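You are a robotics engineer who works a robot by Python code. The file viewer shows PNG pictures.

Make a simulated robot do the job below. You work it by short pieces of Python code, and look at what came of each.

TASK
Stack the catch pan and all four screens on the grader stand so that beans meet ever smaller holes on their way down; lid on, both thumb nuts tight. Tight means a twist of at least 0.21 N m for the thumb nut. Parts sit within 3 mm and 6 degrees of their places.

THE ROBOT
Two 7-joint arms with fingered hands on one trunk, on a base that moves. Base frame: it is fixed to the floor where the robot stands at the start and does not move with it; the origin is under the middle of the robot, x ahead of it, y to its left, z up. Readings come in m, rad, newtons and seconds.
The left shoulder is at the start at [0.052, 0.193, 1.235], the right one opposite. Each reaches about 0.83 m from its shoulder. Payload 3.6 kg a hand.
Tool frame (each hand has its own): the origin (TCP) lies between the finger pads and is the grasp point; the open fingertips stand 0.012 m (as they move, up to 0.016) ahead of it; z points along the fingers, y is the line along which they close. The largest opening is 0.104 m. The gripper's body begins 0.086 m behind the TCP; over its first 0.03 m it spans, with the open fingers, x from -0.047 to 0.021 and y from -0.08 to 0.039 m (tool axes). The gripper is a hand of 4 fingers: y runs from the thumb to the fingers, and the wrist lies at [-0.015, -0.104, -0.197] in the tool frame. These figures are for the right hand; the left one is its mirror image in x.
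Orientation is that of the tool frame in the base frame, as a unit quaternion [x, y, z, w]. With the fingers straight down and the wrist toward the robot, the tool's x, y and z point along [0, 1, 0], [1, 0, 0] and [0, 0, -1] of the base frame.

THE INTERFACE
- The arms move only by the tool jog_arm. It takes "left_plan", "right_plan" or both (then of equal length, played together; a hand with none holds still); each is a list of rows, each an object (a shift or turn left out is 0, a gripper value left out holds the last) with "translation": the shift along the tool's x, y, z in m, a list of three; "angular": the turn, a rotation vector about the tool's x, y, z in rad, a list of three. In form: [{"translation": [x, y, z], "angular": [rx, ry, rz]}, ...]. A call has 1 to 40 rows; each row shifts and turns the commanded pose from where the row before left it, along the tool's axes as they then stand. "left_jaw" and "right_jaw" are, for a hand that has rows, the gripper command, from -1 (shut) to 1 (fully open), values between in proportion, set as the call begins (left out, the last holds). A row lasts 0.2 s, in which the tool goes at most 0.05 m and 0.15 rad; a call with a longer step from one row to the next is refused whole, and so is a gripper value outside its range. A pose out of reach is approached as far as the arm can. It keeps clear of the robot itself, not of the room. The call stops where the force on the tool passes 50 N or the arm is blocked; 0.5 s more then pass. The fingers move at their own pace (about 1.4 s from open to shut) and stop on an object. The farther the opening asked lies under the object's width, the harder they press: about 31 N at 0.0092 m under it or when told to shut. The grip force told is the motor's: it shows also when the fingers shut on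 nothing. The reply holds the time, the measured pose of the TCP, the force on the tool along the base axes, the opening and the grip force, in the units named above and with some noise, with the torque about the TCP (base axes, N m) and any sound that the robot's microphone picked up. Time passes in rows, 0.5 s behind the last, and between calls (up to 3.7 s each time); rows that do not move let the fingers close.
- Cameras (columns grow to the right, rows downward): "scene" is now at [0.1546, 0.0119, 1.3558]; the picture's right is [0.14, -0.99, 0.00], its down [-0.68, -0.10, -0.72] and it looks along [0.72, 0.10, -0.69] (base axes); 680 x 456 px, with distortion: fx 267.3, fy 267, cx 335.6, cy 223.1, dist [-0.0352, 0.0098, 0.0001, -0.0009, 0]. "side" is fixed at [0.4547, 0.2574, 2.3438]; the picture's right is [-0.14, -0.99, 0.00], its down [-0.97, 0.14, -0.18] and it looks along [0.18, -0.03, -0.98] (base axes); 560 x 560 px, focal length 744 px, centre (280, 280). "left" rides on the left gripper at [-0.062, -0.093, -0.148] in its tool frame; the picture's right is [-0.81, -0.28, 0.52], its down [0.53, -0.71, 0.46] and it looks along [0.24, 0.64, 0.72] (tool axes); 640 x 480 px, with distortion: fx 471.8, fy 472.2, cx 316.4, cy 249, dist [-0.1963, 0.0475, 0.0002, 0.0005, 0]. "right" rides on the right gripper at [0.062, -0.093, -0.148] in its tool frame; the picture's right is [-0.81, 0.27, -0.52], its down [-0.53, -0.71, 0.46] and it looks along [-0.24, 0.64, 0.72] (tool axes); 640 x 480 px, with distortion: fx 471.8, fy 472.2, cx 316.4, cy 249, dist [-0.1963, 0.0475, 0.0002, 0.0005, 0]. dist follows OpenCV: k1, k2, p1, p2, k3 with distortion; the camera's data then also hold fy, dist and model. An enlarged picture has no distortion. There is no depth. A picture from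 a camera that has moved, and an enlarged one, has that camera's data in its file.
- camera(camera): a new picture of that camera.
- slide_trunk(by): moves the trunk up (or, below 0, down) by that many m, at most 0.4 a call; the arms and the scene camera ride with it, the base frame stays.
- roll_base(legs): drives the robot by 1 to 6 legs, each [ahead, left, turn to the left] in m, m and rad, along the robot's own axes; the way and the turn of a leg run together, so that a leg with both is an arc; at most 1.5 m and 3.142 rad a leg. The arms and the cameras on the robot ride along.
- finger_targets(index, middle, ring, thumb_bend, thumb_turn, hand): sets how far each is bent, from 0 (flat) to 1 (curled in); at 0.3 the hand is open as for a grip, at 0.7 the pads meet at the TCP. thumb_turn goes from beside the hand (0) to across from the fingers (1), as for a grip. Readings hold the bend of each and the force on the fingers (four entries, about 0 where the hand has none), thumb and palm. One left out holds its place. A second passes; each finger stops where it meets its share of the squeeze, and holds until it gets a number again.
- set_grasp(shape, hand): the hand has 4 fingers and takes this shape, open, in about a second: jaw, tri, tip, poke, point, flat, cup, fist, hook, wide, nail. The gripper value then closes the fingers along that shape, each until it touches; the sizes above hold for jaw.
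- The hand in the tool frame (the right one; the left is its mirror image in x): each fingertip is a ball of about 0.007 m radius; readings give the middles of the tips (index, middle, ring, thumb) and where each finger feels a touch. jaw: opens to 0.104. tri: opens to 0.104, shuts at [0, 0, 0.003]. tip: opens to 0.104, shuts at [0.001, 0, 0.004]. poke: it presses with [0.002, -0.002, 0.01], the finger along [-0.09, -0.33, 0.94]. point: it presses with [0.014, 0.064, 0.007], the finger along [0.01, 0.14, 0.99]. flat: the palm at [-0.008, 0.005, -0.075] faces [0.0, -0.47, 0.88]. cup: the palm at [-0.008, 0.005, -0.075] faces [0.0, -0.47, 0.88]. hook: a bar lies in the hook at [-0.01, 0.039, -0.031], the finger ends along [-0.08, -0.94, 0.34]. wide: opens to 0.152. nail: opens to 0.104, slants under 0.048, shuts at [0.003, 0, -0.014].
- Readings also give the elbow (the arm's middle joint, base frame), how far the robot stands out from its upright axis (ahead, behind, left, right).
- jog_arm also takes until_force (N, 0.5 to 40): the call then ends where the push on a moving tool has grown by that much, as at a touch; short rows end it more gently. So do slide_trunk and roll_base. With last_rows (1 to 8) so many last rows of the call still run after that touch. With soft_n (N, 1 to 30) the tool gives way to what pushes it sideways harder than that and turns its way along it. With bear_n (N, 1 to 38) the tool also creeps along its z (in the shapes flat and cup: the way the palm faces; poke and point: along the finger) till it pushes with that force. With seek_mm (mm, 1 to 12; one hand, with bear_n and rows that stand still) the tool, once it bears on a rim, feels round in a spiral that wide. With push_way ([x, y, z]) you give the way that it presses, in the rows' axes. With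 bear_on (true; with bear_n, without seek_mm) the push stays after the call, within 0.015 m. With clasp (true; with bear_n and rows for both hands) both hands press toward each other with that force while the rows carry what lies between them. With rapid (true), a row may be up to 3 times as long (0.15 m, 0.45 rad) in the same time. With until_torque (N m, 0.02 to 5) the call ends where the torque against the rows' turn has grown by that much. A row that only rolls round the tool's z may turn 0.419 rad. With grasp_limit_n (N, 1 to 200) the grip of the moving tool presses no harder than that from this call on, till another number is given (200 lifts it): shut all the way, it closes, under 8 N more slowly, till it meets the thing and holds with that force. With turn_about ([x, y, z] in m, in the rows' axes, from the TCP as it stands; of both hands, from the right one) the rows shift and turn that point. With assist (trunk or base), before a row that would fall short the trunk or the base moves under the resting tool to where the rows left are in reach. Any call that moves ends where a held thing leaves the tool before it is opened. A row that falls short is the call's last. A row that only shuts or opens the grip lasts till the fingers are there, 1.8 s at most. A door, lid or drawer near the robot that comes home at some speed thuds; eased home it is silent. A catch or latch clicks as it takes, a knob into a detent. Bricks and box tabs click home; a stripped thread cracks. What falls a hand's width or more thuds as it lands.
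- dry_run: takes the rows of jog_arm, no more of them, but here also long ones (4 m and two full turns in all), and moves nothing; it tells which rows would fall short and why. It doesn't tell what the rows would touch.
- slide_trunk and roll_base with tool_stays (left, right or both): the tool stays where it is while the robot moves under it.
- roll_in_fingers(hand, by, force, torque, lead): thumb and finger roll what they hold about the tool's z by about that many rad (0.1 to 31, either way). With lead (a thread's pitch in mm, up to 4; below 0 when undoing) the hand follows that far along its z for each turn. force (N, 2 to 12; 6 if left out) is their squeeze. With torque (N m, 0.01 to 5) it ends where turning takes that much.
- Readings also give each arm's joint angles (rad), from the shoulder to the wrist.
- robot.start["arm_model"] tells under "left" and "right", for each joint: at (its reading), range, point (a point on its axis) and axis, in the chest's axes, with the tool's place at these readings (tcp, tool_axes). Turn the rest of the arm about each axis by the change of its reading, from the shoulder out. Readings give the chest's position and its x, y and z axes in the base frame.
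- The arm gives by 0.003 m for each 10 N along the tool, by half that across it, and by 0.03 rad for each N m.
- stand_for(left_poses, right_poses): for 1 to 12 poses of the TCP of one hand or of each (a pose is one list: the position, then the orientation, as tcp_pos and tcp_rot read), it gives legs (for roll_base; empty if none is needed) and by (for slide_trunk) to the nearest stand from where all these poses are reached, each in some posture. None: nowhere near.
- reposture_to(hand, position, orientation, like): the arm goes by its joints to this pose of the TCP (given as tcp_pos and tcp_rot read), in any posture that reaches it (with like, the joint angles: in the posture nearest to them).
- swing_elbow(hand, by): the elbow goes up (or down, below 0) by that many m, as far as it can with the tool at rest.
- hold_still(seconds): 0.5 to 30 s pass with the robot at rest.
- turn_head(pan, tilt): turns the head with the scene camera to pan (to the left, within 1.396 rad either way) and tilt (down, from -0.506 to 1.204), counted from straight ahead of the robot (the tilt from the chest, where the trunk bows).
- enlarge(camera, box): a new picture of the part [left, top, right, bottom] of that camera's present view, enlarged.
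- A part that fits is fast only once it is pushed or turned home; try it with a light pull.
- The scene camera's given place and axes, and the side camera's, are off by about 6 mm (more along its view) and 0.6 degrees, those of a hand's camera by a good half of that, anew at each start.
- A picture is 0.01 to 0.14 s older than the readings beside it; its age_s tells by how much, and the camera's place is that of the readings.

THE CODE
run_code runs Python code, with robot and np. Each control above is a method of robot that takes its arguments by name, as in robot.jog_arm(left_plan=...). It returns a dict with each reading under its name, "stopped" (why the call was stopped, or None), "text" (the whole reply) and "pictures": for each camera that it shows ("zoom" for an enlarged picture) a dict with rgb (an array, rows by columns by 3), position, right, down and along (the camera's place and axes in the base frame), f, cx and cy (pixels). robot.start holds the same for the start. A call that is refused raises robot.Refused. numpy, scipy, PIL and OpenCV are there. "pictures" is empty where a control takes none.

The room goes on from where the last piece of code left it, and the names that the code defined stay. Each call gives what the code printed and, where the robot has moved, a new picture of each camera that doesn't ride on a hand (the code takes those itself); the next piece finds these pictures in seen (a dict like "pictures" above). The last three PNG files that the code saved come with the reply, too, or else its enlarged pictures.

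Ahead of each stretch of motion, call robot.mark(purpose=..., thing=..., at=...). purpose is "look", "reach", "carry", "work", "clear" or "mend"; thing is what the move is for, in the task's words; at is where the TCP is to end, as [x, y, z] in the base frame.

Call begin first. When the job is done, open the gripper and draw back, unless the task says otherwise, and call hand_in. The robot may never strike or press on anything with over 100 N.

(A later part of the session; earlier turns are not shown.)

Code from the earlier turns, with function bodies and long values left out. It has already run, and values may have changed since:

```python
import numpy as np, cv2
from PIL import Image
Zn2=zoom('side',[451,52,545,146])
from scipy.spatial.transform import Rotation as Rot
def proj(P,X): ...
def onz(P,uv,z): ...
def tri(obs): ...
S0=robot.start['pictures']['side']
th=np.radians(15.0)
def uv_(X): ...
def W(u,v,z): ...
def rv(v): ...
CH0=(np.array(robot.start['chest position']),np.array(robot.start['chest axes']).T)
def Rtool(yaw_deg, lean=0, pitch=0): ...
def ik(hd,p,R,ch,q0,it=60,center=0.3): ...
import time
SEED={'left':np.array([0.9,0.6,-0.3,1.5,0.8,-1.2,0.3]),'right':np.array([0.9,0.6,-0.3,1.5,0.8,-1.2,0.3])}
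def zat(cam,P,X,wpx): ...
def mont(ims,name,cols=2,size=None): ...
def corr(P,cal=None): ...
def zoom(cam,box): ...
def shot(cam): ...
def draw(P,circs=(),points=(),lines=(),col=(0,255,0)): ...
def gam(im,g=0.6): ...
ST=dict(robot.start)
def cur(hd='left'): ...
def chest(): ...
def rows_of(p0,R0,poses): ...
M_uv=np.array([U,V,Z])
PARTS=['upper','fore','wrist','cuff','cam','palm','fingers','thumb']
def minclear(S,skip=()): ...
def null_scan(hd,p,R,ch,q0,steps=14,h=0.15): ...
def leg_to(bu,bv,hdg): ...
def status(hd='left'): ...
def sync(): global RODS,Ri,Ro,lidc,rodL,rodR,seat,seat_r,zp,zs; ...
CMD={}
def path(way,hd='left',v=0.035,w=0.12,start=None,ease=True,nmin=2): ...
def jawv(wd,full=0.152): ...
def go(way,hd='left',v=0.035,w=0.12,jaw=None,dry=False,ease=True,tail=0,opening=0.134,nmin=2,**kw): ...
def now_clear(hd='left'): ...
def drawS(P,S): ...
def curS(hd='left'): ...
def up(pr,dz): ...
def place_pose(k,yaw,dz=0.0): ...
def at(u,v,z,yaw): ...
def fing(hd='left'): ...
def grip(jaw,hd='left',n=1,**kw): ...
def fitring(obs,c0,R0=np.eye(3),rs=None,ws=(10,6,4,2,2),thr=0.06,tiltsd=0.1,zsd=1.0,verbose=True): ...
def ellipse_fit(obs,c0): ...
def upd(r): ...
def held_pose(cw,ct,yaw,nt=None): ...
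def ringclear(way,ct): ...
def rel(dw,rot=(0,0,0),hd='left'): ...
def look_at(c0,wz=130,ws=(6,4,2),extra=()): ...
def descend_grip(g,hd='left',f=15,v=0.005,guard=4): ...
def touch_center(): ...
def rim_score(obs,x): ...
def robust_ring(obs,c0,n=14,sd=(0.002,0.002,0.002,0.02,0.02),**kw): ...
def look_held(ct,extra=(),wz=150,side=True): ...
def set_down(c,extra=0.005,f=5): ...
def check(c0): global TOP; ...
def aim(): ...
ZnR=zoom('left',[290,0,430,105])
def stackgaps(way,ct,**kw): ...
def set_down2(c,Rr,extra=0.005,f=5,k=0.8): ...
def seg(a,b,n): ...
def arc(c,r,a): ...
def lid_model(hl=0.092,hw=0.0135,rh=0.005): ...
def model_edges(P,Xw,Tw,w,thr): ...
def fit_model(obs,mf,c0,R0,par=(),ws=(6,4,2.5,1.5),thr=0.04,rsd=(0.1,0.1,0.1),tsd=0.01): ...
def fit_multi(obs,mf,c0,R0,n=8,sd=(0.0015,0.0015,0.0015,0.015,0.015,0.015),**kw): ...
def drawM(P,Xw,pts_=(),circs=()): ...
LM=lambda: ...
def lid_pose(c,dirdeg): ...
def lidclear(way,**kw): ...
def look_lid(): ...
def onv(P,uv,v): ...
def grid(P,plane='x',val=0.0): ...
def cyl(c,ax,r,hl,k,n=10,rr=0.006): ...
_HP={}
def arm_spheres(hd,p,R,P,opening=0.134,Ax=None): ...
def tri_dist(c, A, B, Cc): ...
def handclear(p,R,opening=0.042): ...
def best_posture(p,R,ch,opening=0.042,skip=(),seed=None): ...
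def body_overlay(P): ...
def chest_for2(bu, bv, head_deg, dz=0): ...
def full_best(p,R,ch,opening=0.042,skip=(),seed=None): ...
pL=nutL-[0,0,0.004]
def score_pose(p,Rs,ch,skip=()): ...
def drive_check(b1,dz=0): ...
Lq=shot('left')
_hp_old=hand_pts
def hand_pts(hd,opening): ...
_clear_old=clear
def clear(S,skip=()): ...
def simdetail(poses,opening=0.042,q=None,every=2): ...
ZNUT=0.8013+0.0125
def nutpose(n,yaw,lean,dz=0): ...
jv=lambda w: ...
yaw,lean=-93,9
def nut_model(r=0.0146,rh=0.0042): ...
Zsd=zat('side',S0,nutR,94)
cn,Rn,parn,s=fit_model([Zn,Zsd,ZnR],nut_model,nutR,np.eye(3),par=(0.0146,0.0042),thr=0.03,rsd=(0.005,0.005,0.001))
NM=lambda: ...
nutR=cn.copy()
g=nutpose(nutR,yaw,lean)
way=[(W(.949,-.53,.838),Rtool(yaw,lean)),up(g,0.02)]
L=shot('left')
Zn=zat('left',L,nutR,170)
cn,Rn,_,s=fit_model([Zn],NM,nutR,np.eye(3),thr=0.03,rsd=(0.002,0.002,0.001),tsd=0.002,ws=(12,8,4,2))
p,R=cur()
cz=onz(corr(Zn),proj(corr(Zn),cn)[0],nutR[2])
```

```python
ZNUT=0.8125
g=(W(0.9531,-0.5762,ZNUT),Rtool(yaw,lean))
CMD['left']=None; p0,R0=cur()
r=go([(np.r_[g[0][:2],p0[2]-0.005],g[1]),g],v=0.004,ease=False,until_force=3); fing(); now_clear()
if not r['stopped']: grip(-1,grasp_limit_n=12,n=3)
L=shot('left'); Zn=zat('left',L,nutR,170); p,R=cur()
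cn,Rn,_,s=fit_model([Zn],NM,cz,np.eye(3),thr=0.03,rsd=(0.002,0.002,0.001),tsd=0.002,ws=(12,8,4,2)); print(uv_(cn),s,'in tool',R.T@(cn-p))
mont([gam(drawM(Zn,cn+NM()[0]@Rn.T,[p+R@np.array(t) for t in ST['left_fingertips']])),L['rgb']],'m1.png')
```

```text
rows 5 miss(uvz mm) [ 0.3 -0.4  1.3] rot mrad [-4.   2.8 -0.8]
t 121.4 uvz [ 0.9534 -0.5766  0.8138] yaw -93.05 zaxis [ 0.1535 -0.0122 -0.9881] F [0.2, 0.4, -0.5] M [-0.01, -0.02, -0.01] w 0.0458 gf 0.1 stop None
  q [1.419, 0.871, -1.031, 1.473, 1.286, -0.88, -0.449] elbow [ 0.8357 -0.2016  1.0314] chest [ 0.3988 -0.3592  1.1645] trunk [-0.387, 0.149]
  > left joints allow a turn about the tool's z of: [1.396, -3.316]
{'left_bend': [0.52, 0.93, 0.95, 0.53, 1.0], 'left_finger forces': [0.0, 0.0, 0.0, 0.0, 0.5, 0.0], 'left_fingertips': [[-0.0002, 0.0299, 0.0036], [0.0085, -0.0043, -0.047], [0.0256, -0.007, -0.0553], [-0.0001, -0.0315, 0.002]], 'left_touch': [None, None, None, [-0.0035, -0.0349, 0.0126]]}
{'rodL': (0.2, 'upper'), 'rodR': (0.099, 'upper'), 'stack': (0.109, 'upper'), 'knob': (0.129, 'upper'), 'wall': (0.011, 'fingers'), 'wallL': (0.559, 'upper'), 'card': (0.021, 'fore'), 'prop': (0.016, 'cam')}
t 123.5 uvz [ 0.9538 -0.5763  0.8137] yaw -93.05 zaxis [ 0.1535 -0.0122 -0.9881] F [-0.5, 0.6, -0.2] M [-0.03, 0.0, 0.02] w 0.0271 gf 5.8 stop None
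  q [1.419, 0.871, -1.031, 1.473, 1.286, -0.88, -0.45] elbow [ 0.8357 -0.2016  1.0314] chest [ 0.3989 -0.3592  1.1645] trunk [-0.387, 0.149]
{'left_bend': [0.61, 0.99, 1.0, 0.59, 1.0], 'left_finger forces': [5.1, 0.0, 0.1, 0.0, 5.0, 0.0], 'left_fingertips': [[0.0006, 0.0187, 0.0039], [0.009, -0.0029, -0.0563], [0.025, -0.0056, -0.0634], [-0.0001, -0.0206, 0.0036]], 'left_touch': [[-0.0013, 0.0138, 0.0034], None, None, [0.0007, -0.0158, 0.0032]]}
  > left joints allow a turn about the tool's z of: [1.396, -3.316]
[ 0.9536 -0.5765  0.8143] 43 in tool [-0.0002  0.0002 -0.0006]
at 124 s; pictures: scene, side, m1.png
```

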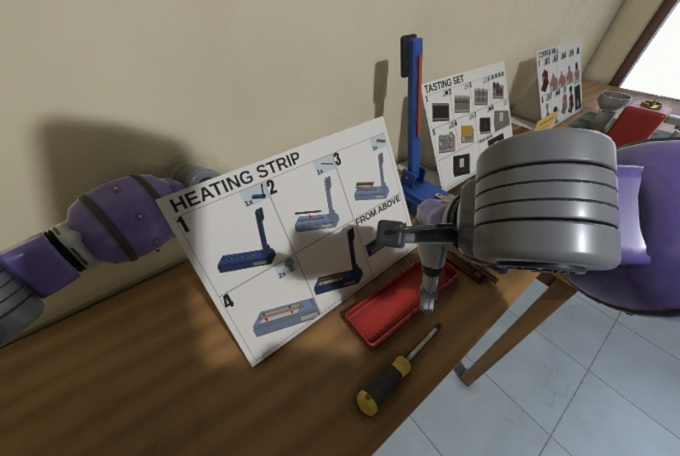

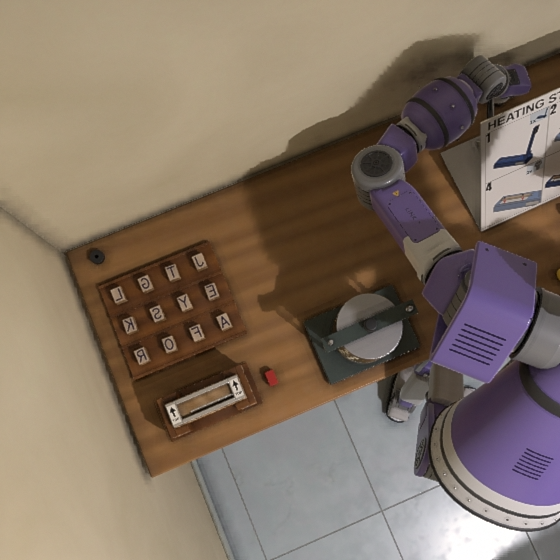

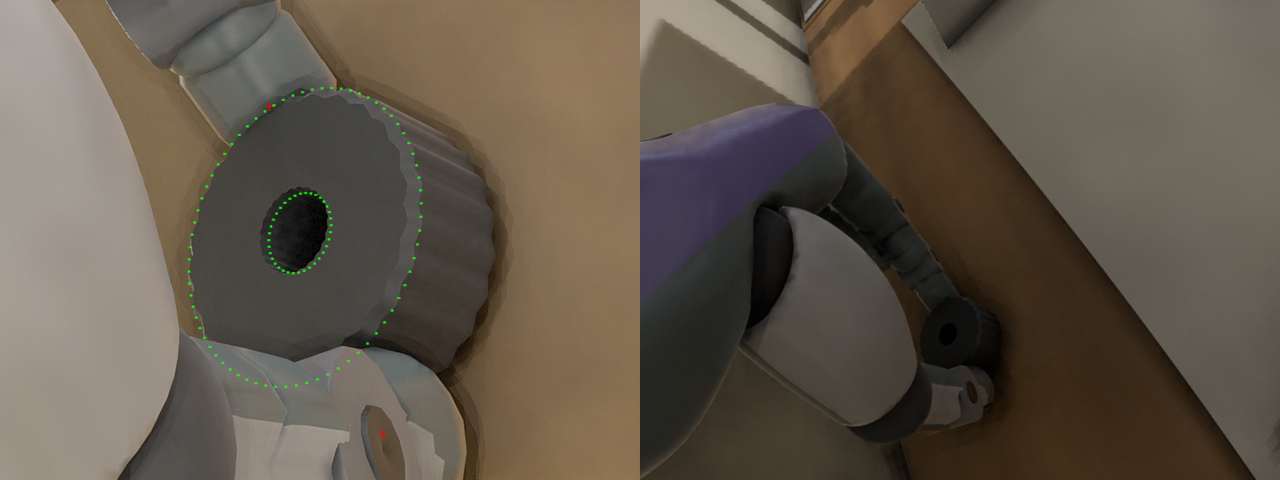

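```python
nt=R.T@(cn-p); Rnt=R.T.copy(); Lnut0=Zn
def chest_for2(bu,bv,head_deg,dz=0):
    a=th+np.radians(head_deg); Rz=rv([0,0,a]); dp=np.radians(np.interp(dz,[-0.0787,0,0.05],[7.67,0,-7.5])); dx=np.interp(dz,[-0.0787,0,0.05],[0.0214,0,-0.03])
    return (W(bu,bv,0)+Rz@(CH0[0]+np.array([dx,0,dz])), Rz@rv([0,dp,0])@CH0[1])
def sweep(rod,lean,ch,yaws=range(-20,-201,-20)):
    out=[]
    for y in yaws:
        p=rod+[0,0,0.014]; R=Rtool(y,lean); b=-1
        for q,mg,P in null_scan('left',p,R,ch,SEED['left'],h=0.35,steps=4):
            S=arm_spheres('left',p,R,P,0.04); m=minclear(S[S[:,4]<=1]); b=max(b,min(m[0]*5,mg))
        out.append(b)
    return ' '.join('  - ' if b<0 else '%4.2f'%b for b in out)
t=time.time()
print(' '*22,' '.join('%4d'%y for y in range(-20,-201,-20)))
for b in [(0.27,0.03,-15),(0.27,-0.03,-15),(0.25,0.0,-25),(0.29,0.0,0),(0.22,0.03,-20),(0.22,-0.05,-20)]:
    a=[score_pose(pL,[(66,Rtool(66,-5))],chest_for2(*b,dz))[0] for dz in(0.04,0,-0.04,-0.078)]
    print(b,'nutL',np.round(a,2))
    for dz in (0,0.04):
        print('   dz %.2f rodR        '%dz,sweep(rodR,9,chest_for2(*b,dz))); print('   dz %.2f rodL        '%dz,sweep(rodL,-5,chest_for2(*b,dz)))
print(time.time()-t)
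```

```text
-20  -40  -60  -80 -100 -120 -140 -160 -180 -200
(0.27, 0.03, -15) nutL [-1.    0.54  0.54  0.53]
   dz 0.00 rodR         0.34 0.41 0.35 0.36 0.43 0.56 0.71 0.65 0.53   - 
   dz 0.00 rodL           -    -    -  0.09 0.23 0.25 0.30 0.46 0.53   - 
   dz 0.04 rodR         0.36 0.47 0.45 0.47 0.54 0.67 0.71 0.62 0.49   - 
   dz 0.04 rodL           -  0.01 0.09 0.21 0.29 0.24 0.35 0.48 0.55   - 
(0.27, -0.03, -15) nutL [-1.    0.54  0.54  0.53]
   dz 0.00 rodR         0.29 0.20 0.16 0.18 0.26 0.39 0.54 0.70 0.63   - 
   dz 0.00 rodL           -    -    -  0.02 0.16 0.27 0.30 0.47 0.55   - 
   dz 0.04 rodR         0.38 0.29 0.26 0.29 0.38 0.51 0.66 0.78 0.62   - 
   dz 0.04 rodL           -    -  0.02 0.14 0.28 0.27 0.36 0.46 0.52   - 
(0.25, 0.0, -25) nutL [-1.    0.54  0.54  0.53]
   dz 0.00 rodR         0.32 0.22 0.17 0.19 0.26 0.39 0.54 0.70 0.62   - 
   dz 0.00 rodL           -    -    -    -  0.14 0.23 0.29 0.43 0.54   - 
   dz 0.04 rodR         0.42 0.32 0.28 0.30 0.38 0.51 0.66 0.79 0.62   - 
   dz 0.04 rodL           -    -    -  0.12 0.25 0.24 0.31 0.48 0.57   - 
(0.29, 0.0, 0) nutL [-1.    0.39  0.49  0.47]
   dz 0.00 rodR         0.16 0.31 0.38 0.40 0.48 0.57 0.51 0.41   -    - 
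   dz 0.00 rodL           -    -  0.04 0.17 0.21 0.30 0.32 0.44   -    - 
   dz 0.04 rodR         0.21 0.37 0.46 0.49 0.58 0.57 0.50 0.39   -    - 
   dz 0.04 rodL         0.03 0.07 0.16 0.29 0.23 0.32 0.34 0.50   -    - 
(0.22, 0.03, -20) nutL [-1.   -1.    0.54  0.54]
   dz 0.00 rodR         0.47 0.44 0.39 0.42 0.50 0.64 0.79 0.72 0.54   - 
   dz 0.00 rodL           -    -  0.07 0.19 0.25 0.27 0.32 0.45 0.51   - 
   dz 0.04 rodR         0.47 0.54 0.50 0.53 0.63 0.71 0.81 0.70 0.54   - 
   dz 0.04 rodL         0.06 0.10 0.19 0.28 0.30 0.28 0.38 0.48 0.53   - 
(0.22, -0.05, -20) nutL [-1.   -1.    0.39  0.54]
   dz 0.00 rodR         0.25 0.17 0.16 0.20 0.30 0.44 0.59 0.71 0.56   - 
   dz 0.00 rodL           -    -    -  0.14 0.27 0.32 0.34 0.47 0.52   - 
   dz 0.04 rodR         0.36 0.28 0.27 0.32 0.42 0.56 0.72 0.72 0.58   - 
   dz 0.04 rodL           -  0.01 0.12 0.26 0.32 0.34 0.41 0.52 0.50   - 
11.04759168624878
at 124 s; pictures: none, as the robot has not moved
```

```python
x,y,hh=ST['robot x, y, heading']; Rb=rv([0,0,hh]); hd_deg=np.degrees(hh-th)
def relp(f,l,z): return np.array([x,y,0])+Rb@np.array([f,l,z])
CST=(0.26,0.01,-15); turn=CST[2]-hd_deg
CMD['left']=None; p0,R0=cur()
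trav=(relp(0.40,-0.02,0.955),Rtool(-70-turn,9)); print(uv_(trav[0]))
way=[(p0+[0,0,0.014],R0),(W(.949,-.53,.834),Rtool(-93,9)),(W(.938,-.46,.85),Rtool(-93,9)),(W(.86,-.345,.91),Rtool(-88,9)),(W(.72,-.37,.95),Rtool(-90,9)),trav]
poses,rowsL=path(way,v=0.028); print(len(rowsL)); qt=simdetail(poses,opening=0.03)
pr,Rr0=cur('right'); rt=(relp(0.33,-0.36,pr[2]-0.04),rv([0,0,-0.15])@Rr0)
n=len(rowsL); m=14; s_=np.linspace(0,1,m+1)[1:]; s_=s_*s_*(3-2*s_); rvv=Rot.from_matrix(rt[1]@Rr0.T).as_rotvec()
posesR=[(pr+t*(rt[0]-pr),rv(rvv*t)@Rr0) for t in s_]; posesR+=[posesR[-1]]*(n-m); rowsR=rows_of(pr,Rr0,posesR)
print(robot.dry_run(left_plan=rowsL,right_plan=rowsR)['text'])
qr=np.array(ST['right_joint angles'])
for p,R in posesR: qr,e,mg,Pr=ik('right',p,R,chest(),qr,it=12,center=0)
print('right',qr,e,mg,uv_(Pr[3]))
# at the next stand
chC=chest_for2(*CST,0); Rz=rv([0,0,np.radians(turn)]); pC=W(CST[0],CST[1],0)+Rz@(trav[0]-[x,y,0])+[0,0,0.079]
q,e,mg,P=ik('left',pC,Rz@trav[1],chC,qt,it=30,center=0); print(uv_(pC),q,e,mg,uv_(P[3]),minclear(arm_spheres('left',pC,Rz@trav[1],P,0.03)))
for yw in range(-70,-181,-15):
    q,e,mg,P=ik('left',rodR+[0,0,0.014],Rtool(yw,9),chC,q,it=30,center=0); print(yw,q.round(2),'%.3f %.2f'%(e,mg),uv_(P[3]).round(2))
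```

```text
[ 0.6327 -0.6131  0.955 ]
27
[ 0.954 -0.576  0.825] e0.000 m1.02 [ 1.44  0.88 -1.02  1.49  1.29 -0.9  -0.44] elb [ 0.83 -0.2   1.04] {'wall': (9, 'wrist'), 'card': (18, 'fore'), 'prop': (19, 'cam')}
[ 0.949 -0.534  0.833] e0.000 m0.89 [ 1.38  1.02 -1.    1.63  1.33 -0.89 -0.43] elb [ 0.83 -0.16  1.05] {'wall': (14, 'fingers'), 'card': (29, 'fore')}
[ 0.942 -0.479  0.845] e0.000 m0.74 [ 1.31  1.21 -0.97  1.77  1.41 -0.84 -0.45] elb [ 0.82 -0.11  1.07] {'wall': (22, 'wrist')}
[ 0.928 -0.428  0.861] e0.000 m0.59 [ 1.24  1.41 -0.96  1.93  1.49 -0.75 -0.44] elb [ 0.8  -0.06  1.11] {}
[ 0.9   -0.375  0.885] e0.000 m0.40 [ 1.18  1.67 -0.97  2.11  1.59 -0.62 -0.44] elb [ 0.77 -0.02  1.17] {}
[ 0.865 -0.346  0.907] e0.000 m0.23 [ 1.18  1.86 -1.02  2.28  1.61 -0.52 -0.37] elb [0.74 0.   1.22] {}
[ 0.817 -0.348  0.926] e0.000 m0.05 [ 1.19  1.95 -1.    2.47  1.48 -0.51 -0.16] elb [0.72 0.01 1.24] {'card': (13, 'fingers')}
[ 0.757 -0.358  0.943] e0.097 m0.00 [ 1.24  2.03 -0.98  2.51  1.31 -0.55  0.1 ] elb [0.7  0.02 1.25] {'card': (15, 'fingers')}
[ 0.715 -0.373  0.95 ] e0.183 m0.00 [ 1.29  2.08 -0.96  2.51  1.26 -0.58  0.24] elb [0.69 0.02 1.26] {}
[ 0.688 -0.4    0.952] e0.216 m0.00 [ 1.29  1.94 -0.87  2.51  1.17 -0.73  0.41] elb [0.72 0.01 1.23] {}
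[ 0.664 -0.444  0.954] e0.170 m0.00 [ 1.27  1.36 -0.77  2.51  1.05 -1.25  0.57] elb [ 0.81 -0.07  1.11] {}
[ 0.645 -0.502  0.954] e0.088 m0.00 [ 1.42  0.86 -0.92  2.51  0.96 -1.6   0.63] elb [ 0.83 -0.21  1.03] {}
[ 0.634 -0.571  0.955] e0.000 m0.02 [ 1.52  0.6  -1.02  2.49  0.89 -1.64  0.59] elb [ 0.82 -0.29  1.02] {'card': (28, 'fore')}
[ 0.633 -0.613  0.955] e0.000 m0.17 [ 1.55  0.49 -1.06  2.35  0.87 -1.61  0.53] elb [ 0.82 -0.32  1.02] {'card': (6, 'fore')}
left hand would fall short: row 14, 15, 16, 17, 18, 19, 20, 21 (row 14: joint 4 at its end (1 is at the shoulder); short by 0.024 m and 0.0 rad; another posture of the arm reaches the last pose; with assist the robot looks for a place from which the rows are in reach)
right hand would fall short: row 3, 4, 5, 6, 7, 8, 9, 10, 11, 12, 13 (row 3: joint 4 at its end (1 is at the shoulder); short by 0.006 m and 0.0 rad; the last pose is in reach with the trunk moved by 0.05 m; with assist the robot looks for a place from which the rows are in reach)
left fingertips at the last pose, as now bent (base frame): [[0.771, -0.447, 0.949], [0.768, -0.425, 1.009], [0.782, -0.421, 1.019], [0.767, -0.407, 0.95]]
right fingertips at the last pose, as now bent (base frame): [[0.591, -0.722, 0.937], [0.582, -0.736, 0.936], [0.571, -0.749, 0.94], [0.496, -0.654, 0.938]]
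right [ 1.6126  2.0294 -1.309   2.5133 -2.1482  0.8814 -2.1466] 0.03465964114264688 0.0 [ 0.0018 -0.6485  1.2123]
[ 0.6412 -0.1128  1.034 ] [ 1.4659  0.5038 -1.0921  2.2713  0.8889 -1.5432  0.5067] 5.929674207244652e-08 0.2420127120569453 [0.6445 0.2392 1.1148] (0.04340168822410652, 'knob', 'thumb')
-70 [ 1.42  0.3  -1.25  2.21  0.68 -1.57  0.63] 0.000 0.30 [0.64 0.18 1.09]
-85 [ 1.44  0.37 -1.24  2.18  0.85 -1.4   0.36] 0.000 0.34 [0.64 0.2  1.1 ]
-100 [ 1.47  0.41 -1.24  2.11  1.06 -1.26  0.04] 0.000 0.40 [0.65 0.21 1.11]
-115 [ 1.51  0.42 -1.24  2.02  1.29 -1.2  -0.31] 0.000 0.49 [0.65 0.21 1.12]
-130 [ 1.53  0.39 -1.24  1.91  1.51 -1.23 -0.66] 0.000 0.60 [0.65 0.2  1.12]
-145 [ 1.56  0.34 -1.24  1.79  1.68 -1.32 -0.98] 0.000 0.69 [0.66 0.18 1.13]
-160 [ 1.58  0.27 -1.25  1.66  1.79 -1.45 -1.26] 0.000 0.56 [0.66 0.16 1.13]
-175 [ 1.61  0.19 -1.27  1.53  1.87 -1.6  -1.51] 0.000 0.41 [0.66 0.14 1.14]
at 124 s; pictures: scene, side
```

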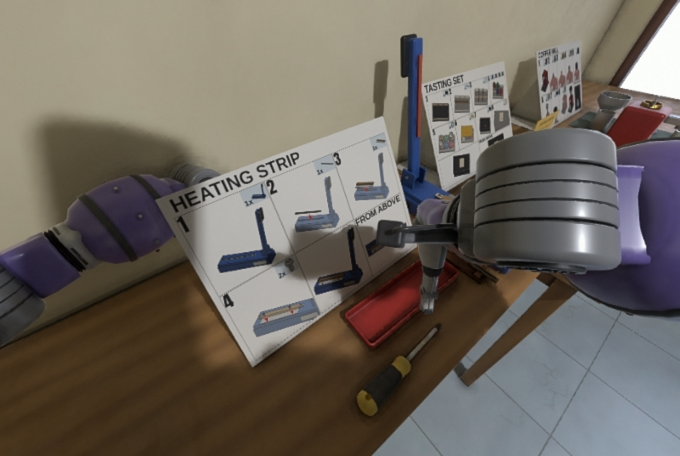

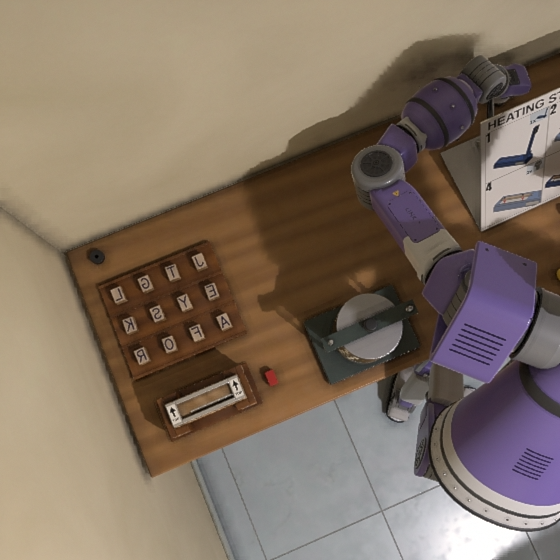

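```python
wait=(W(.82,-.25,.935),Rtool(-82,9))
way=[(p0+[0,0,0.014],R0),(W(.949,-.53,.834),Rtool(-93,9)),(W(.938,-.46,.85),Rtool(-93,9)),(W(.89,-.35,.895),Rtool(-88,9)),wait]
posesL,rowsL=path(way,v=0.024); print(len(rowsL)); qt=simdetail(posesL,opening=0.03)
pr,Rr0=cur('right'); rt=(relp(0.455,-0.30,pr[2]),Rr0)
n=len(rowsL); m=12; s_=np.linspace(0,1,m+1)[1:]; s_=s_*s_*(3-2*s_)
posesR=[(pr+t*(rt[0]-pr)+Rb@np.array([0.015*np.sin(np.pi*t),0,0]),Rr0) for t in s_]; posesR=[(pr,Rr0)]*(n-m)+posesR; rowsR=rows_of(pr,Rr0,posesR)
print(robot.dry_run(left_plan=rowsL,right_plan=rowsR)['text']); print(uv_(rt[0]))
def sim_stay(q,p,R,b0,b1,dz=0):
    for t in np.linspace(0,1,7):
        b=np.array(b0)+t*(np.array(b1)-np.array(b0)); q,e,mg,P=ik('left',p,R,chest_for2(*b,dz),q,it=20,center=0)
        print(b.round(2),q.round(2),'%.3f %.2f'%(e,mg),uv_(P[3]).round(2),minclear(arm_spheres('left',p,R,P,0.03)))
    return q
b0=(*uv_([x,y,0])[:2],hd_deg)
q=sim_stay(qt,wait[0]+[0,0,0.079],wait[1],b0,CST)
for yw in range(-70,-181,-15):
    q,e,mg,P=ik('left',rodR+[0,0,0.014],Rtool(yw,9),chC,q,it=30,center=0); print(yw,q.round(2),'%.3f %.2f'%(e,mg),uv_(P[3]).round(2))
```

```text
19
[ 0.954 -0.576  0.823] e0.000 m1.03 [ 1.43  0.88 -1.02  1.49  1.29 -0.9  -0.44] elb [ 0.83 -0.2   1.04] {'wall': (9, 'wrist'), 'card': (18, 'fore'), 'prop': (18, 'cam')}
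[ 0.951 -0.546  0.832] e0.000 m0.92 [ 1.4   0.98 -1.01  1.59  1.32 -0.9  -0.43] elb [ 0.83 -0.17  1.05] {'wall': (13, 'fingers'), 'card': (24, 'fore')}
[ 0.945 -0.499  0.84 ] e0.000 m0.79 [ 1.34  1.14 -0.98  1.72  1.38 -0.86 -0.44] elb [ 0.83 -0.13  1.06] {'wall': (19, 'fingers')}
[ 0.937 -0.456  0.851] e0.000 m0.68 [ 1.28  1.29 -0.96  1.84  1.45 -0.8  -0.46] elb [ 0.81 -0.09  1.09] {'wall': (27, 'fingers')}
[ 0.923 -0.415  0.866] e0.000 m0.55 [ 1.22  1.46 -0.96  1.97  1.51 -0.72 -0.43] elb [ 0.8  -0.05  1.12] {}
[ 0.905 -0.377  0.883] e0.000 m0.42 [ 1.19  1.65 -0.98  2.1   1.57 -0.62 -0.42] elb [ 0.77 -0.02  1.17] {}
[ 0.884 -0.34   0.899] e0.000 m0.30 [ 1.18  1.84 -1.03  2.21  1.67 -0.51 -0.45] elb [0.74 0.   1.21] {}
[ 0.861 -0.304  0.914] e0.000 m0.20 [ 1.22  2.02 -1.13  2.31  1.78 -0.42 -0.55] elb [0.71 0.02 1.25] {}
[ 0.835 -0.269  0.928] e0.000 m0.11 [ 1.31  2.19 -1.26  2.41  1.92 -0.4  -0.7 ] elb [0.66 0.03 1.27] {}
[ 0.82  -0.25   0.935] e0.000 m0.06 [ 1.39  2.29 -1.33  2.45  1.99 -0.42 -0.79] elb [0.63 0.04 1.28] {}
every row is in reach
left fingertips at the last pose, as now bent (base frame): [[0.864, -0.046, 0.929], [0.855, -0.026, 0.99], [0.867, -0.018, 0.999], [0.848, -0.01, 0.93]]
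right fingertips at the last pose, as now bent (base frame): [[0.734, -0.723, 0.977], [0.726, -0.738, 0.976], [0.718, -0.753, 0.98], [0.629, -0.67, 0.978]]
[ 0.4759 -0.8515  0.9812]
[  0.36  -0.32 -44.45] [ 1.22  2.21 -1.27  2.42  1.9  -0.42 -0.65] 0.000 0.09 [0.64 0.05 1.35] (0.11262699655679644, 'card', 'fingers')
[  0.34  -0.26 -39.54] [ 0.93  1.89 -0.82  2.36  1.54 -0.55 -0.18] 0.000 0.15 [0.68 0.1  1.31] (0.11262699655679644, 'card', 'fingers')
[  0.33  -0.21 -34.63] [ 0.92  1.31 -0.52  2.23  1.31 -1.08 -0.09] 0.000 0.28 [0.71 0.13 1.17] (0.11262699655679644, 'card', 'fingers')
[  0.31  -0.15 -29.73] [ 1.16  0.89 -0.65  2.04  1.15 -1.33 -0.12] 0.000 0.48 [0.71 0.11 1.1 ] (0.11262699655679644, 'card', 'fingers')
[  0.29  -0.1  -24.82] [ 1.32  0.59 -0.78  1.8   1.06 -1.38 -0.17] 0.000 0.63 [0.7  0.1  1.09] (0.11262699655679644, 'card', 'fingers')
[  0.28  -0.04 -19.91] [ 1.45  0.32 -0.87  1.5   1.   -1.34 -0.25] 0.000 0.67 [0.68 0.1  1.11] (0.11262699655679644, 'card', 'fingers')
[  0.26   0.01 -15.  ] [ 1.57  0.02 -0.93  1.1   1.   -1.24 -0.38] 0.000 0.42 [0.64 0.09 1.14] (0.11262699655679644, 'card', 'fingers')
-70 [ 1.26  0.24 -1.11  2.21  0.6  -1.68  0.49] 0.000 0.30 [0.61 0.17 1.05]
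-85 [ 1.28  0.3  -1.09  2.18  0.79 -1.52  0.24] 0.000 0.34 [0.62 0.18 1.06]
-100 [ 1.32  0.34 -1.07  2.11  1.   -1.41 -0.05] 0.000 0.40 [0.63 0.2  1.07]
-115 [ 1.36  0.35 -1.07  2.02  1.22 -1.36 -0.36] 0.000 0.49 [0.63 0.2  1.08]
-130 [ 1.39  0.33 -1.08  1.91  1.41 -1.38 -0.67] 0.000 0.60 [0.64 0.19 1.09]
-145 [ 1.43  0.29 -1.09  1.79  1.57 -1.46 -0.97] 0.000 0.55 [0.64 0.17 1.1 ]
-160 [ 1.48  0.23 -1.11  1.66  1.69 -1.57 -1.24] 0.000 0.44 [0.64 0.15 1.11]
-175 [ 1.52  0.15 -1.14  1.53  1.76 -1.7  -1.49] 0.000 0.31 [0.65 0.13 1.12]
at 124 s; pictures: scene, side
```

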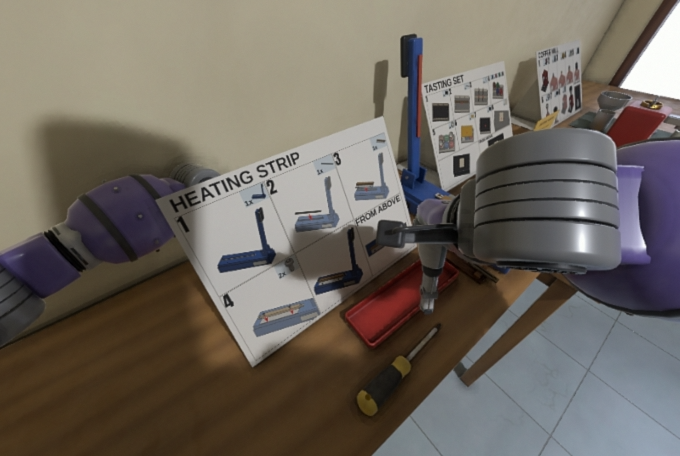

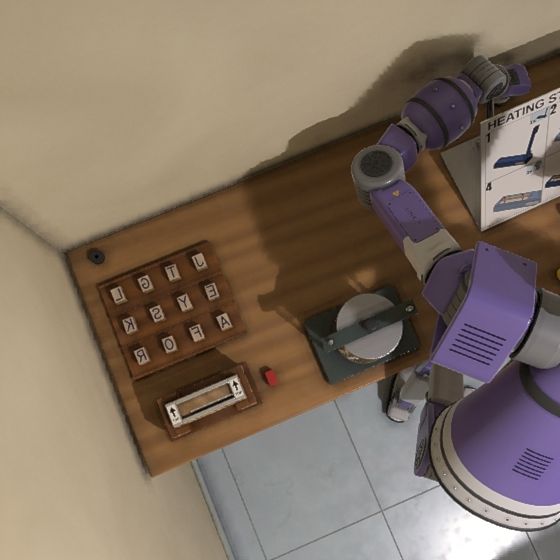

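```python
wait=(W(.832,-.262,.935),Rtool(-82,9))
way=[(p0+[0,0,0.014],R0),(W(.949,-.53,.834),Rtool(-93,9)),(W(.938,-.46,.85),Rtool(-93,9)),(W(.89,-.35,.895),Rtool(-88,9)),wait]
posesL,rowsL=path(way,v=0.024); z_=dict(translation=[0,0,0]); rowsL=[z_,z_]+rowsL
n=len(rowsL); posesR=[(pr+t*(rt[0]-pr)+Rb@np.array([0.015*np.sin(np.pi*t),0,0]),Rr0) for t in s_]; posesR=[(pr,Rr0)]*(n-m)+posesR; rowsR=rows_of(pr,Rr0,posesR)
robot.mark(purpose='carry',thing='thumb nut',at=[float(k) for k in rodR+[0,0,0.013]])
r=upd(robot.jog_arm(left_plan=rowsL,right_plan=rowsR)); CMD['left']=None; status(); fing(); status('right')
if not r['stopped']:
    r=upd(robot.slide_trunk(by=0.08)); status(); fing(); now_clear(); now_clear('right')
p,R=cur(); L=shot('left'); Zn=zat('left',L,p,170)
mont([gam(drawM(Zn,p+R@nt+NM()[0]@(R@Rnt).T)),L['rgb']],'m1.png')
```

```text
t 128.0 uvz [ 0.832  -0.2613  0.9339] yaw -82.32 zaxis [ 0.1572  0.0199 -0.9874] F [1.0, -0.3, 0.2] M [-0.03, -0.01, -0.01] w 0.0258 gf 5.9 stop None
  q [1.372, 2.234, -1.281, 2.428, 1.946, -0.433, -0.712] elbow [0.6465 0.0392 1.2695] chest [ 0.4    -0.3593  1.1624] trunk [-0.387, 0.149]
{'left_bend': [0.6, 1.0, 1.0, 0.6, 1.0], 'left_finger forces': [5.1, 0.0, 0.0, 0.0, 5.2, 0.0], 'left_fingertips': [[0.0006, 0.0187, 0.0039], [0.0091, -0.0012, -0.0576], [0.0254, -0.0056, -0.0652], [-0.0001, -0.0206, 0.0036]], 'left_touch': [[-0.0011, 0.0138, 0.0041], None, None, [0.0014, -0.015, 0.0021]]}
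t 128.0 uvz [ 0.4771 -0.8511  0.9799] yaw -44.64 zaxis [ 0.0019  0.0005 -1.    ] F [0.7, -1.4, 1.1] M [0.0, 0.0, -0.02] w 0.1034 gf 0.1 stop None
  q [1.778, 1.464, -1.157, 2.285, -2.005, 1.236, -2.265] elbow [ 0.1082 -0.7707  1.1464] chest [ 0.4    -0.3593  1.1624] trunk [-0.387, 0.149]
t 129.5 uvz [ 0.832  -0.2621  1.0119] yaw -81.96 zaxis [ 0.1533  0.0246 -0.9879] F [1.2, 0.0, -0.1] M [0.01, 0.02, -0.01] w 0.0246 gf 5.4 stop None
  q [1.182, 2.14, -1.237, 2.379, 1.831, -0.428, -0.581] elbow [0.655  0.0489 1.3447] chest [ 0.3832 -0.343   1.2482] trunk [-0.467, 0.069]
{'left_bend': [0.61, 1.0, 1.0, 0.61, 1.0], 'left_finger forces': [4.6, 0.0, 0.0, 0.1, 4.5, 0.0], 'left_fingertips': [[0.0006, 0.0187, 0.0039], [0.0091, -0.0012, -0.0576], [0.0254, -0.0056, -0.0652], [0.0008, -0.0208, 0.0028]], 'left_touch': [[0.0003, 0.014, 0.003], None, None, [0.0011, -0.0154, 0.0034]]}
{'rodL': (0.256, 'cam'), 'rodR': (0.2, 'cam'), 'stack': (0.194, 'cam'), 'knob': (0.206, 'cam'), 'wall': (0.128, 'fingers'), 'wallL': (0.306, 'upper'), 'card': (0.101, 'fingers'), 'prop': (0.188, 'fingers')}
{'rodL': (0.67, 'upper'), 'rodR': (0.554, 'upper'), 'stack': (0.562, 'upper'), 'knob': (0.599, 'upper'), 'wall': (0.468, 'fingers'), 'wallL': (0.943, 'upper'), 'card': (0.273, 'fingers'), 'prop': (0.275, 'fingers')}
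at 129 s; pictures: scene, side, m1.png
```

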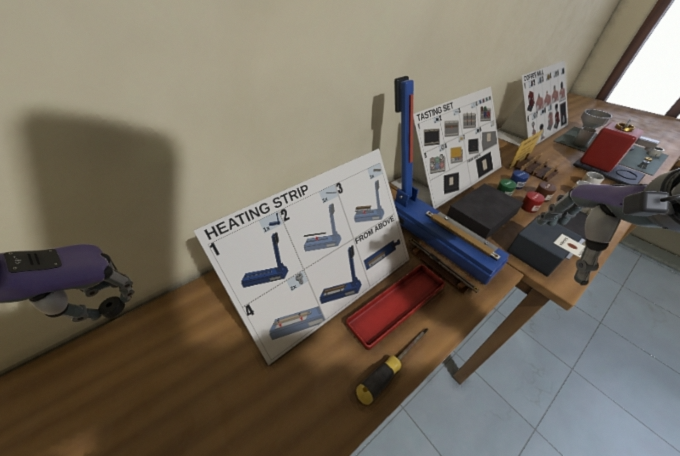

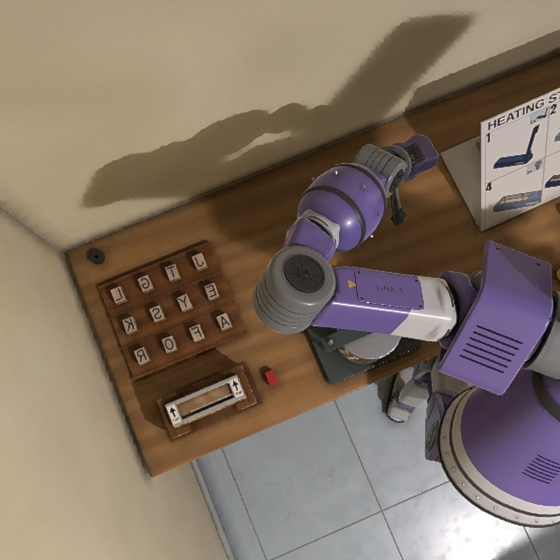

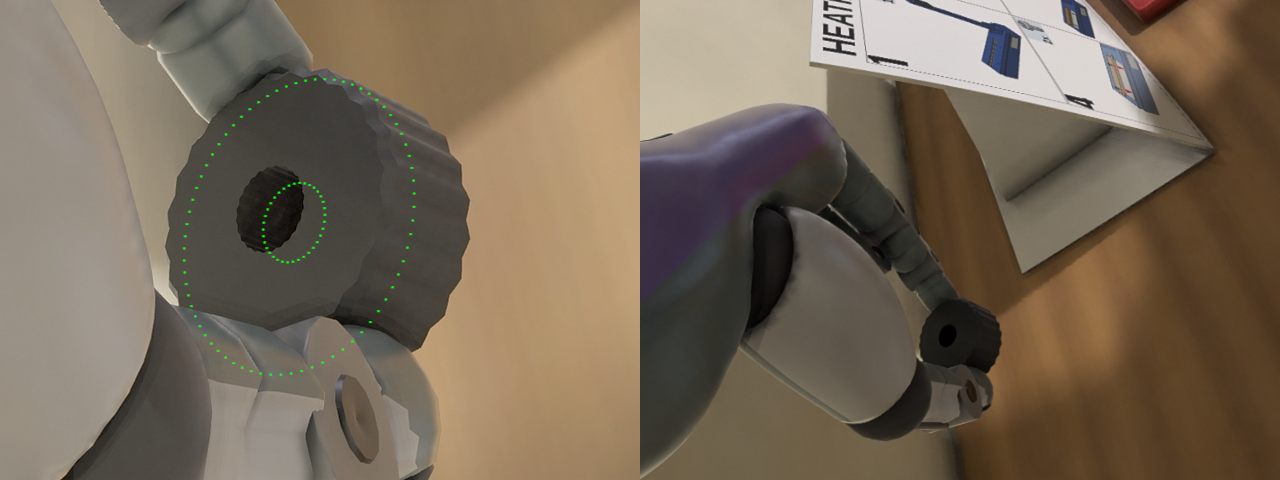

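```python
r=upd(robot.roll_base(legs=[leg_to(*CST)],tool_stays='left')); CMD['left']=None; status(); fing(); now_clear(); now_clear('right')
x,y,hh=ST['robot x, y, heading']; print('base',uv_([x,y,0]),np.degrees(hh-th))
hov=(rodR+[0,0,0.014+0.008],Rtool(-70,9))
way=[(W(.70,-.205,1.022),Rtool(-75,9)),(W(.615,-.175,1.018),Rtool(-70,9)),hov]
simdetail(path(way,v=0.025)[0],opening=0.03); print(robot.dry_run(left_plan=path(way,v=0.025)[1])['text'])
```

```text
t 136.9 uvz [ 0.8297 -0.2624  1.0125] yaw -81.39 zaxis [ 0.157   0.0232 -0.9873] F [-0.5, 0.3, -1.2] M [0.01, 0.0, 0.0] w 0.0249 gf 5.0 stop None
  q [1.621, -0.007, -1.019, 0.956, 1.086, -1.148, -0.426] elbow [0.6378 0.0741 1.1579] chest [ 0.286  -0.0053  1.2488] trunk [-0.467, 0.069]
{'left_bend': [0.61, 1.0, 1.0, 0.6, 1.0], 'left_finger forces': [4.5, 0.0, 0.0, 0.0, 4.4, 0.0], 'left_fingertips': [[0.0006, 0.0187, 0.0039], [0.0091, -0.0012, -0.0576], [0.0254, -0.0056, -0.0652], [0.0003, -0.0216, 0.0027]], 'left_touch': [[-0.0015, 0.0135, 0.0043], None, None, [0.0, -0.0156, 0.0024]]}
{'rodL': (0.135, 'upper'), 'rodR': (0.198, 'cam'), 'stack': (0.157, 'upper'), 'knob': (0.168, 'upper'), 'wall': (0.13, 'fingers'), 'wallL': (0.223, 'upper'), 'card': (0.101, 'fingers'), 'prop': (0.188, 'fingers')}
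{'rodL': (0.365, 'cam'), 'rodR': (0.218, 'thumb'), 'stack': (0.243, 'thumb'), 'knob': (0.284, 'thumb'), 'wall': (0.311, 'fingers'), 'wallL': (0.658, 'upper'), 'card': (0.133, 'fingers'), 'prop': (0.151, 'fingers')}
base [0.2588 0.0039 0.    ] -14.598929543408422
[ 0.822 -0.259  1.014] e0.000 m0.42 [ 1.61  0.02 -1.03  1.03  1.07 -1.16 -0.38] elb [0.64 0.08 1.15] {}
[ 0.786 -0.242  1.018] e0.000 m0.53 [ 1.55  0.12 -1.05  1.32  1.   -1.23 -0.17] elb [0.64 0.11 1.14] {}
[ 0.745 -0.223  1.021] e0.000 m0.61 [ 1.5   0.21 -1.06  1.58  0.93 -1.31  0.02] elb [0.64 0.14 1.12] {}
[ 0.702 -0.206  1.022] e0.000 m0.61 [ 1.46  0.26 -1.08  1.8   0.87 -1.39  0.19] elb [0.64 0.16 1.11] {}
[ 0.658 -0.189  1.021] e0.000 m0.52 [ 1.42  0.29 -1.1   1.99  0.8  -1.49  0.36] elb [0.63 0.17 1.1 ] {}
[ 0.616 -0.175  1.018] e0.000 m0.36 [ 1.38  0.29 -1.14  2.16  0.73 -1.59  0.51] elb [0.63 0.17 1.09] {}
[ 0.597 -0.17   1.003] e0.000 m0.30 [ 1.34  0.3  -1.18  2.21  0.67 -1.6   0.55] elb [0.62 0.17 1.08] {'rodR': (19, 'thumb'), 'stack': (27, 'thumb')}
every row is in reach
left fingertips at the last pose, as now bent (base frame): [[0.632, -0.025, 0.999], [0.619, -0.008, 1.062], [0.63, 0.003, 1.071], [0.609, 0.008, 1.0]]
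at 137 s; pictures: scene, side
```

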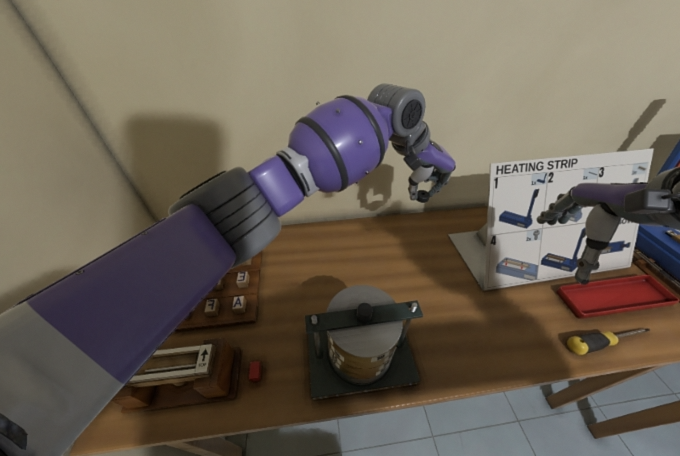

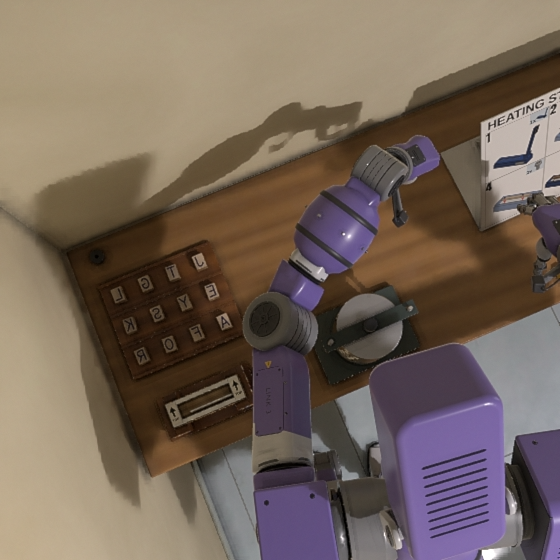

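```python
Cs=shot('scene'); ZrR=zat('scene',Cs,rodR,114); ZrL=zat('scene',Cs,rodL,114); ZsR=zat('side',S0,rodR,94); ZsL=zat('side',S0,rodL,94)
def crop(P,X,hw=60,s=4,circs=(),pts_=()):
    u,v=proj(corr(P),X)[0]; H,Wd=P['rgb'].shape[:2]; l=int(np.clip(u-hw,0,Wd-2*hw)); t=int(np.clip(v-hw,0,H-2*hw))
    Q={k:P[k] for k in('position','right','down','along','cam')}; Q.update(f=P['f']*s,cx=(P['cx']-l+0.5)*s-0.5,cy=(P['cy']-t+0.5)*s-0.5,rgb=gam(cv2.resize(P['rgb'][t:t+2*hw,l:l+2*hw],None,fx=s,fy=s,interpolation=cv2.INTER_CUBIC),0.8))
    return Q
def rodc(r): return [(r,0.0033),(r-[0,0,0.0162],0.004)]
ims=[draw(crop(P,r),rodc(r)) for P,r in((ZrL,rodL),(ZrR,rodR),(ZsL,rodL),(ZsR,rodR))]
mont(ims,'m2.png')
hov=(rodR+[0,0,0.0135+0.018],Rtool(-70,9))
way=[(W(.70,-.205,1.024),Rtool(-75,9)),(W(.615,-.175,1.022),Rtool(-70,9)),hov]
go(way,v=0.025,grasp_limit_n=22,jaw=-1,tail=1); fing()
p,R=cur(); L=shot('left'); Zn=zat('left',L,p-[0,0,0.018],240); Cs=shot('scene'); Zc=zat('scene',Cs,p-[0,0,0.015],114)
mont([gam(drawM(P,p+R@nt+NM()[0]@(R@Rnt).T,circs=rodc(rodR)),0.8) for P in(Zn,Zc)],'m1.png')
```

```text
rows 14 miss(uvz mm) [ 2.9 -1.4  0.6] rot mrad [-0.6 -4.3 -5.6]
t 140.1 uvz [ 0.5999 -0.1717  1.0131] yaw -70.32 zaxis [ 0.1516  0.0521 -0.9871] F [0.5, 1.1, 0.0] M [-0.03, 0.01, 0.0] w 0.0241 gf 9.5 stop None
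  q [1.356, 0.284, -1.152, 2.208, 0.695, -1.627, 0.539] elbow [0.6226 0.1694 1.0838] chest [ 0.2857 -0.0049  1.2491] trunk [-0.467, 0.069]
  > left joints allow a turn about the tool's z of: [3.142, -0.698]
{'left_bend': [0.62, 1.0, 1.0, 0.61, 0.98], 'left_finger forces': [8.7, 0.0, 0.1, 0.0, 8.8, 0.1], 'left_fingertips': [[0.0002, 0.0181, 0.0038], [0.0086, -0.0031, -0.0592], [0.0256, -0.0043, -0.0663], [-0.0065, -0.0211, 0.0031]], 'left_touch': [[-0.001, 0.014, 0.0038], None, None, [-0.0048, -0.0149, 0.003]]}
at 140 s; pictures: scene, side, m2.png, m1.png
```

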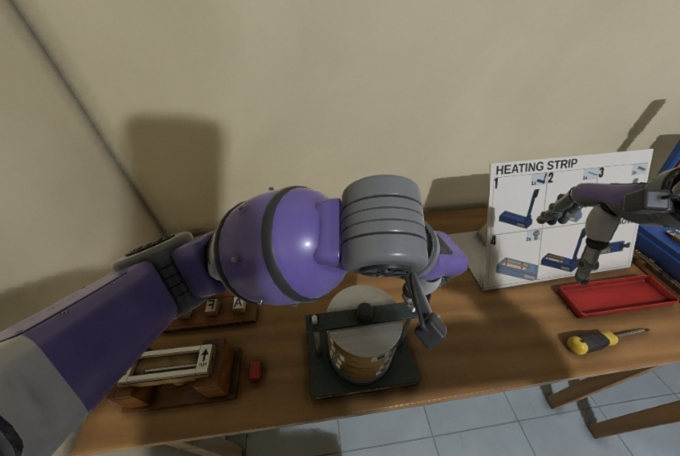

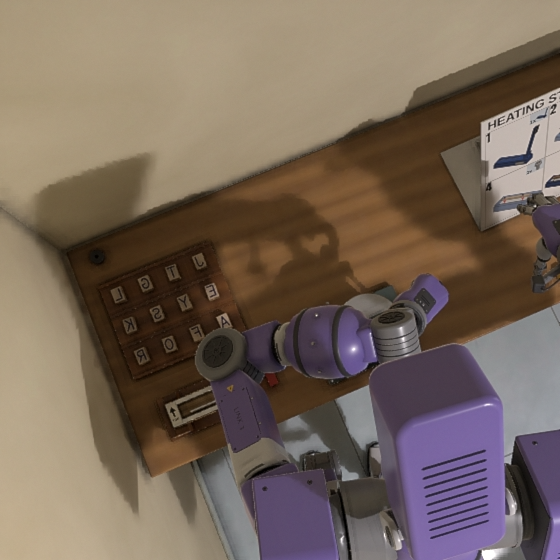

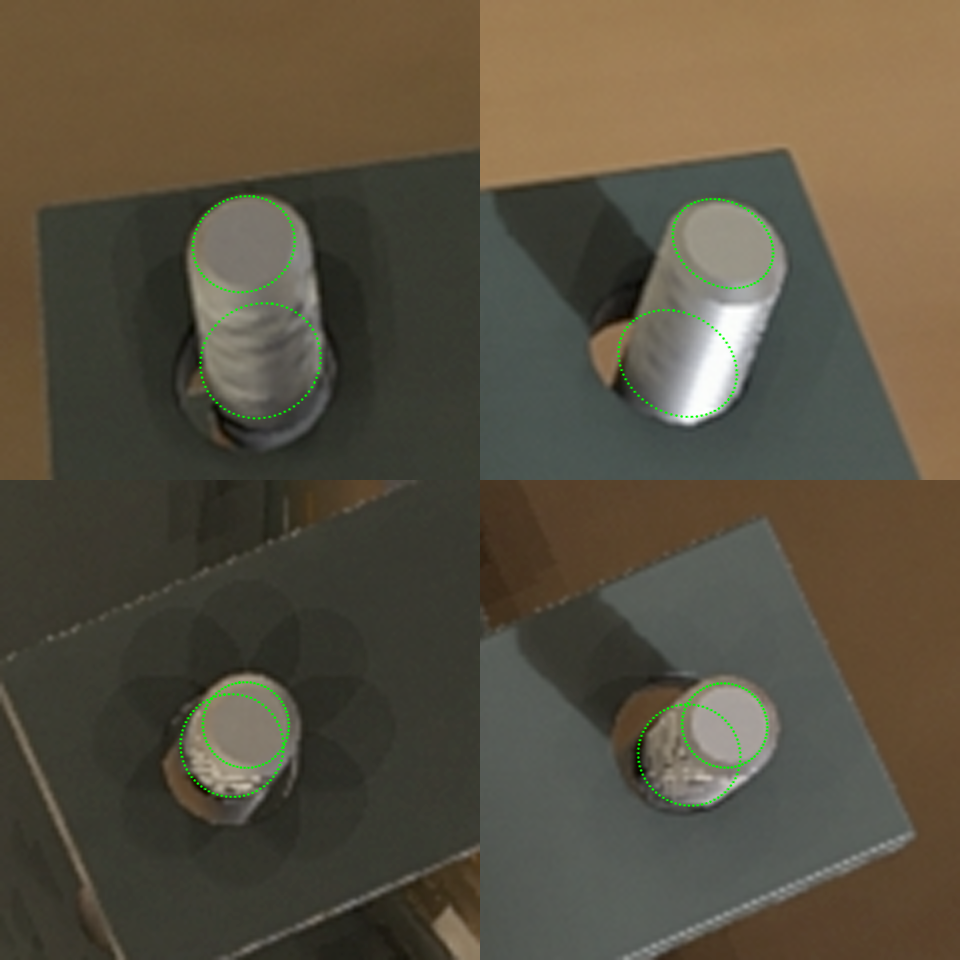

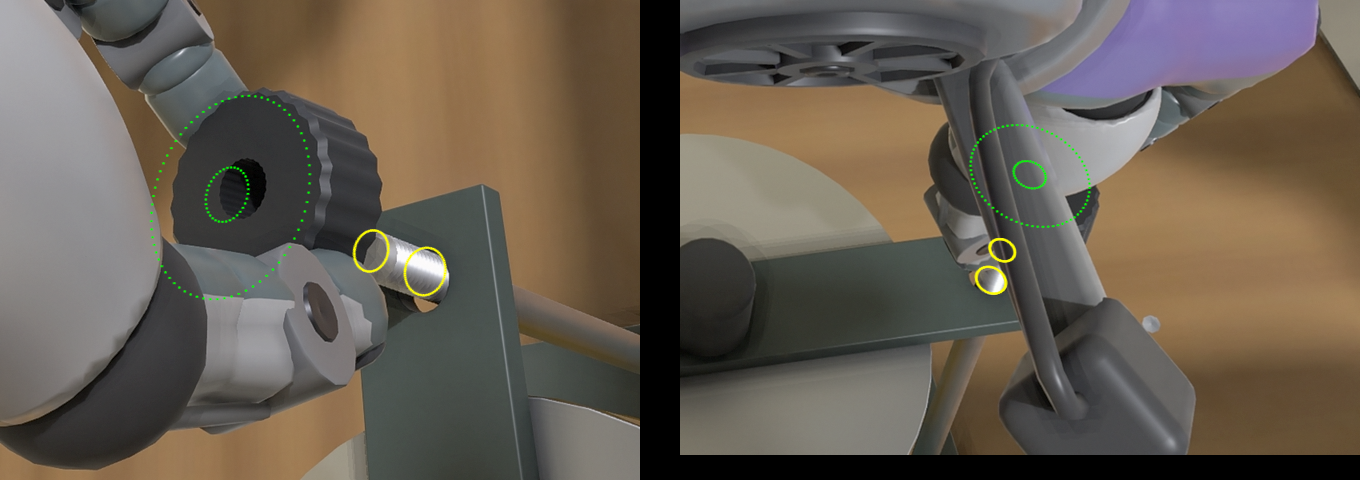

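```python
Zn=zat('left',L,p+R@[-0.003,0,0.006],150)
Image.fromarray(cv2.resize(gam(Zn['rgb'],0.55),None,fx=2,fy=2,interpolation=cv2.INTER_CUBIC)).save('m1.png')
Image.fromarray(cv2.resize(gam(Lnut0['rgb'],0.55),None,fx=2,fy=2,interpolation=cv2.INTER_CUBIC)).save('m2.png')
print(Zn['f'],Lnut0['f'])
```

```text
1956.8 1728.2
at 140 s; pictures: m1.png, m2.png
```

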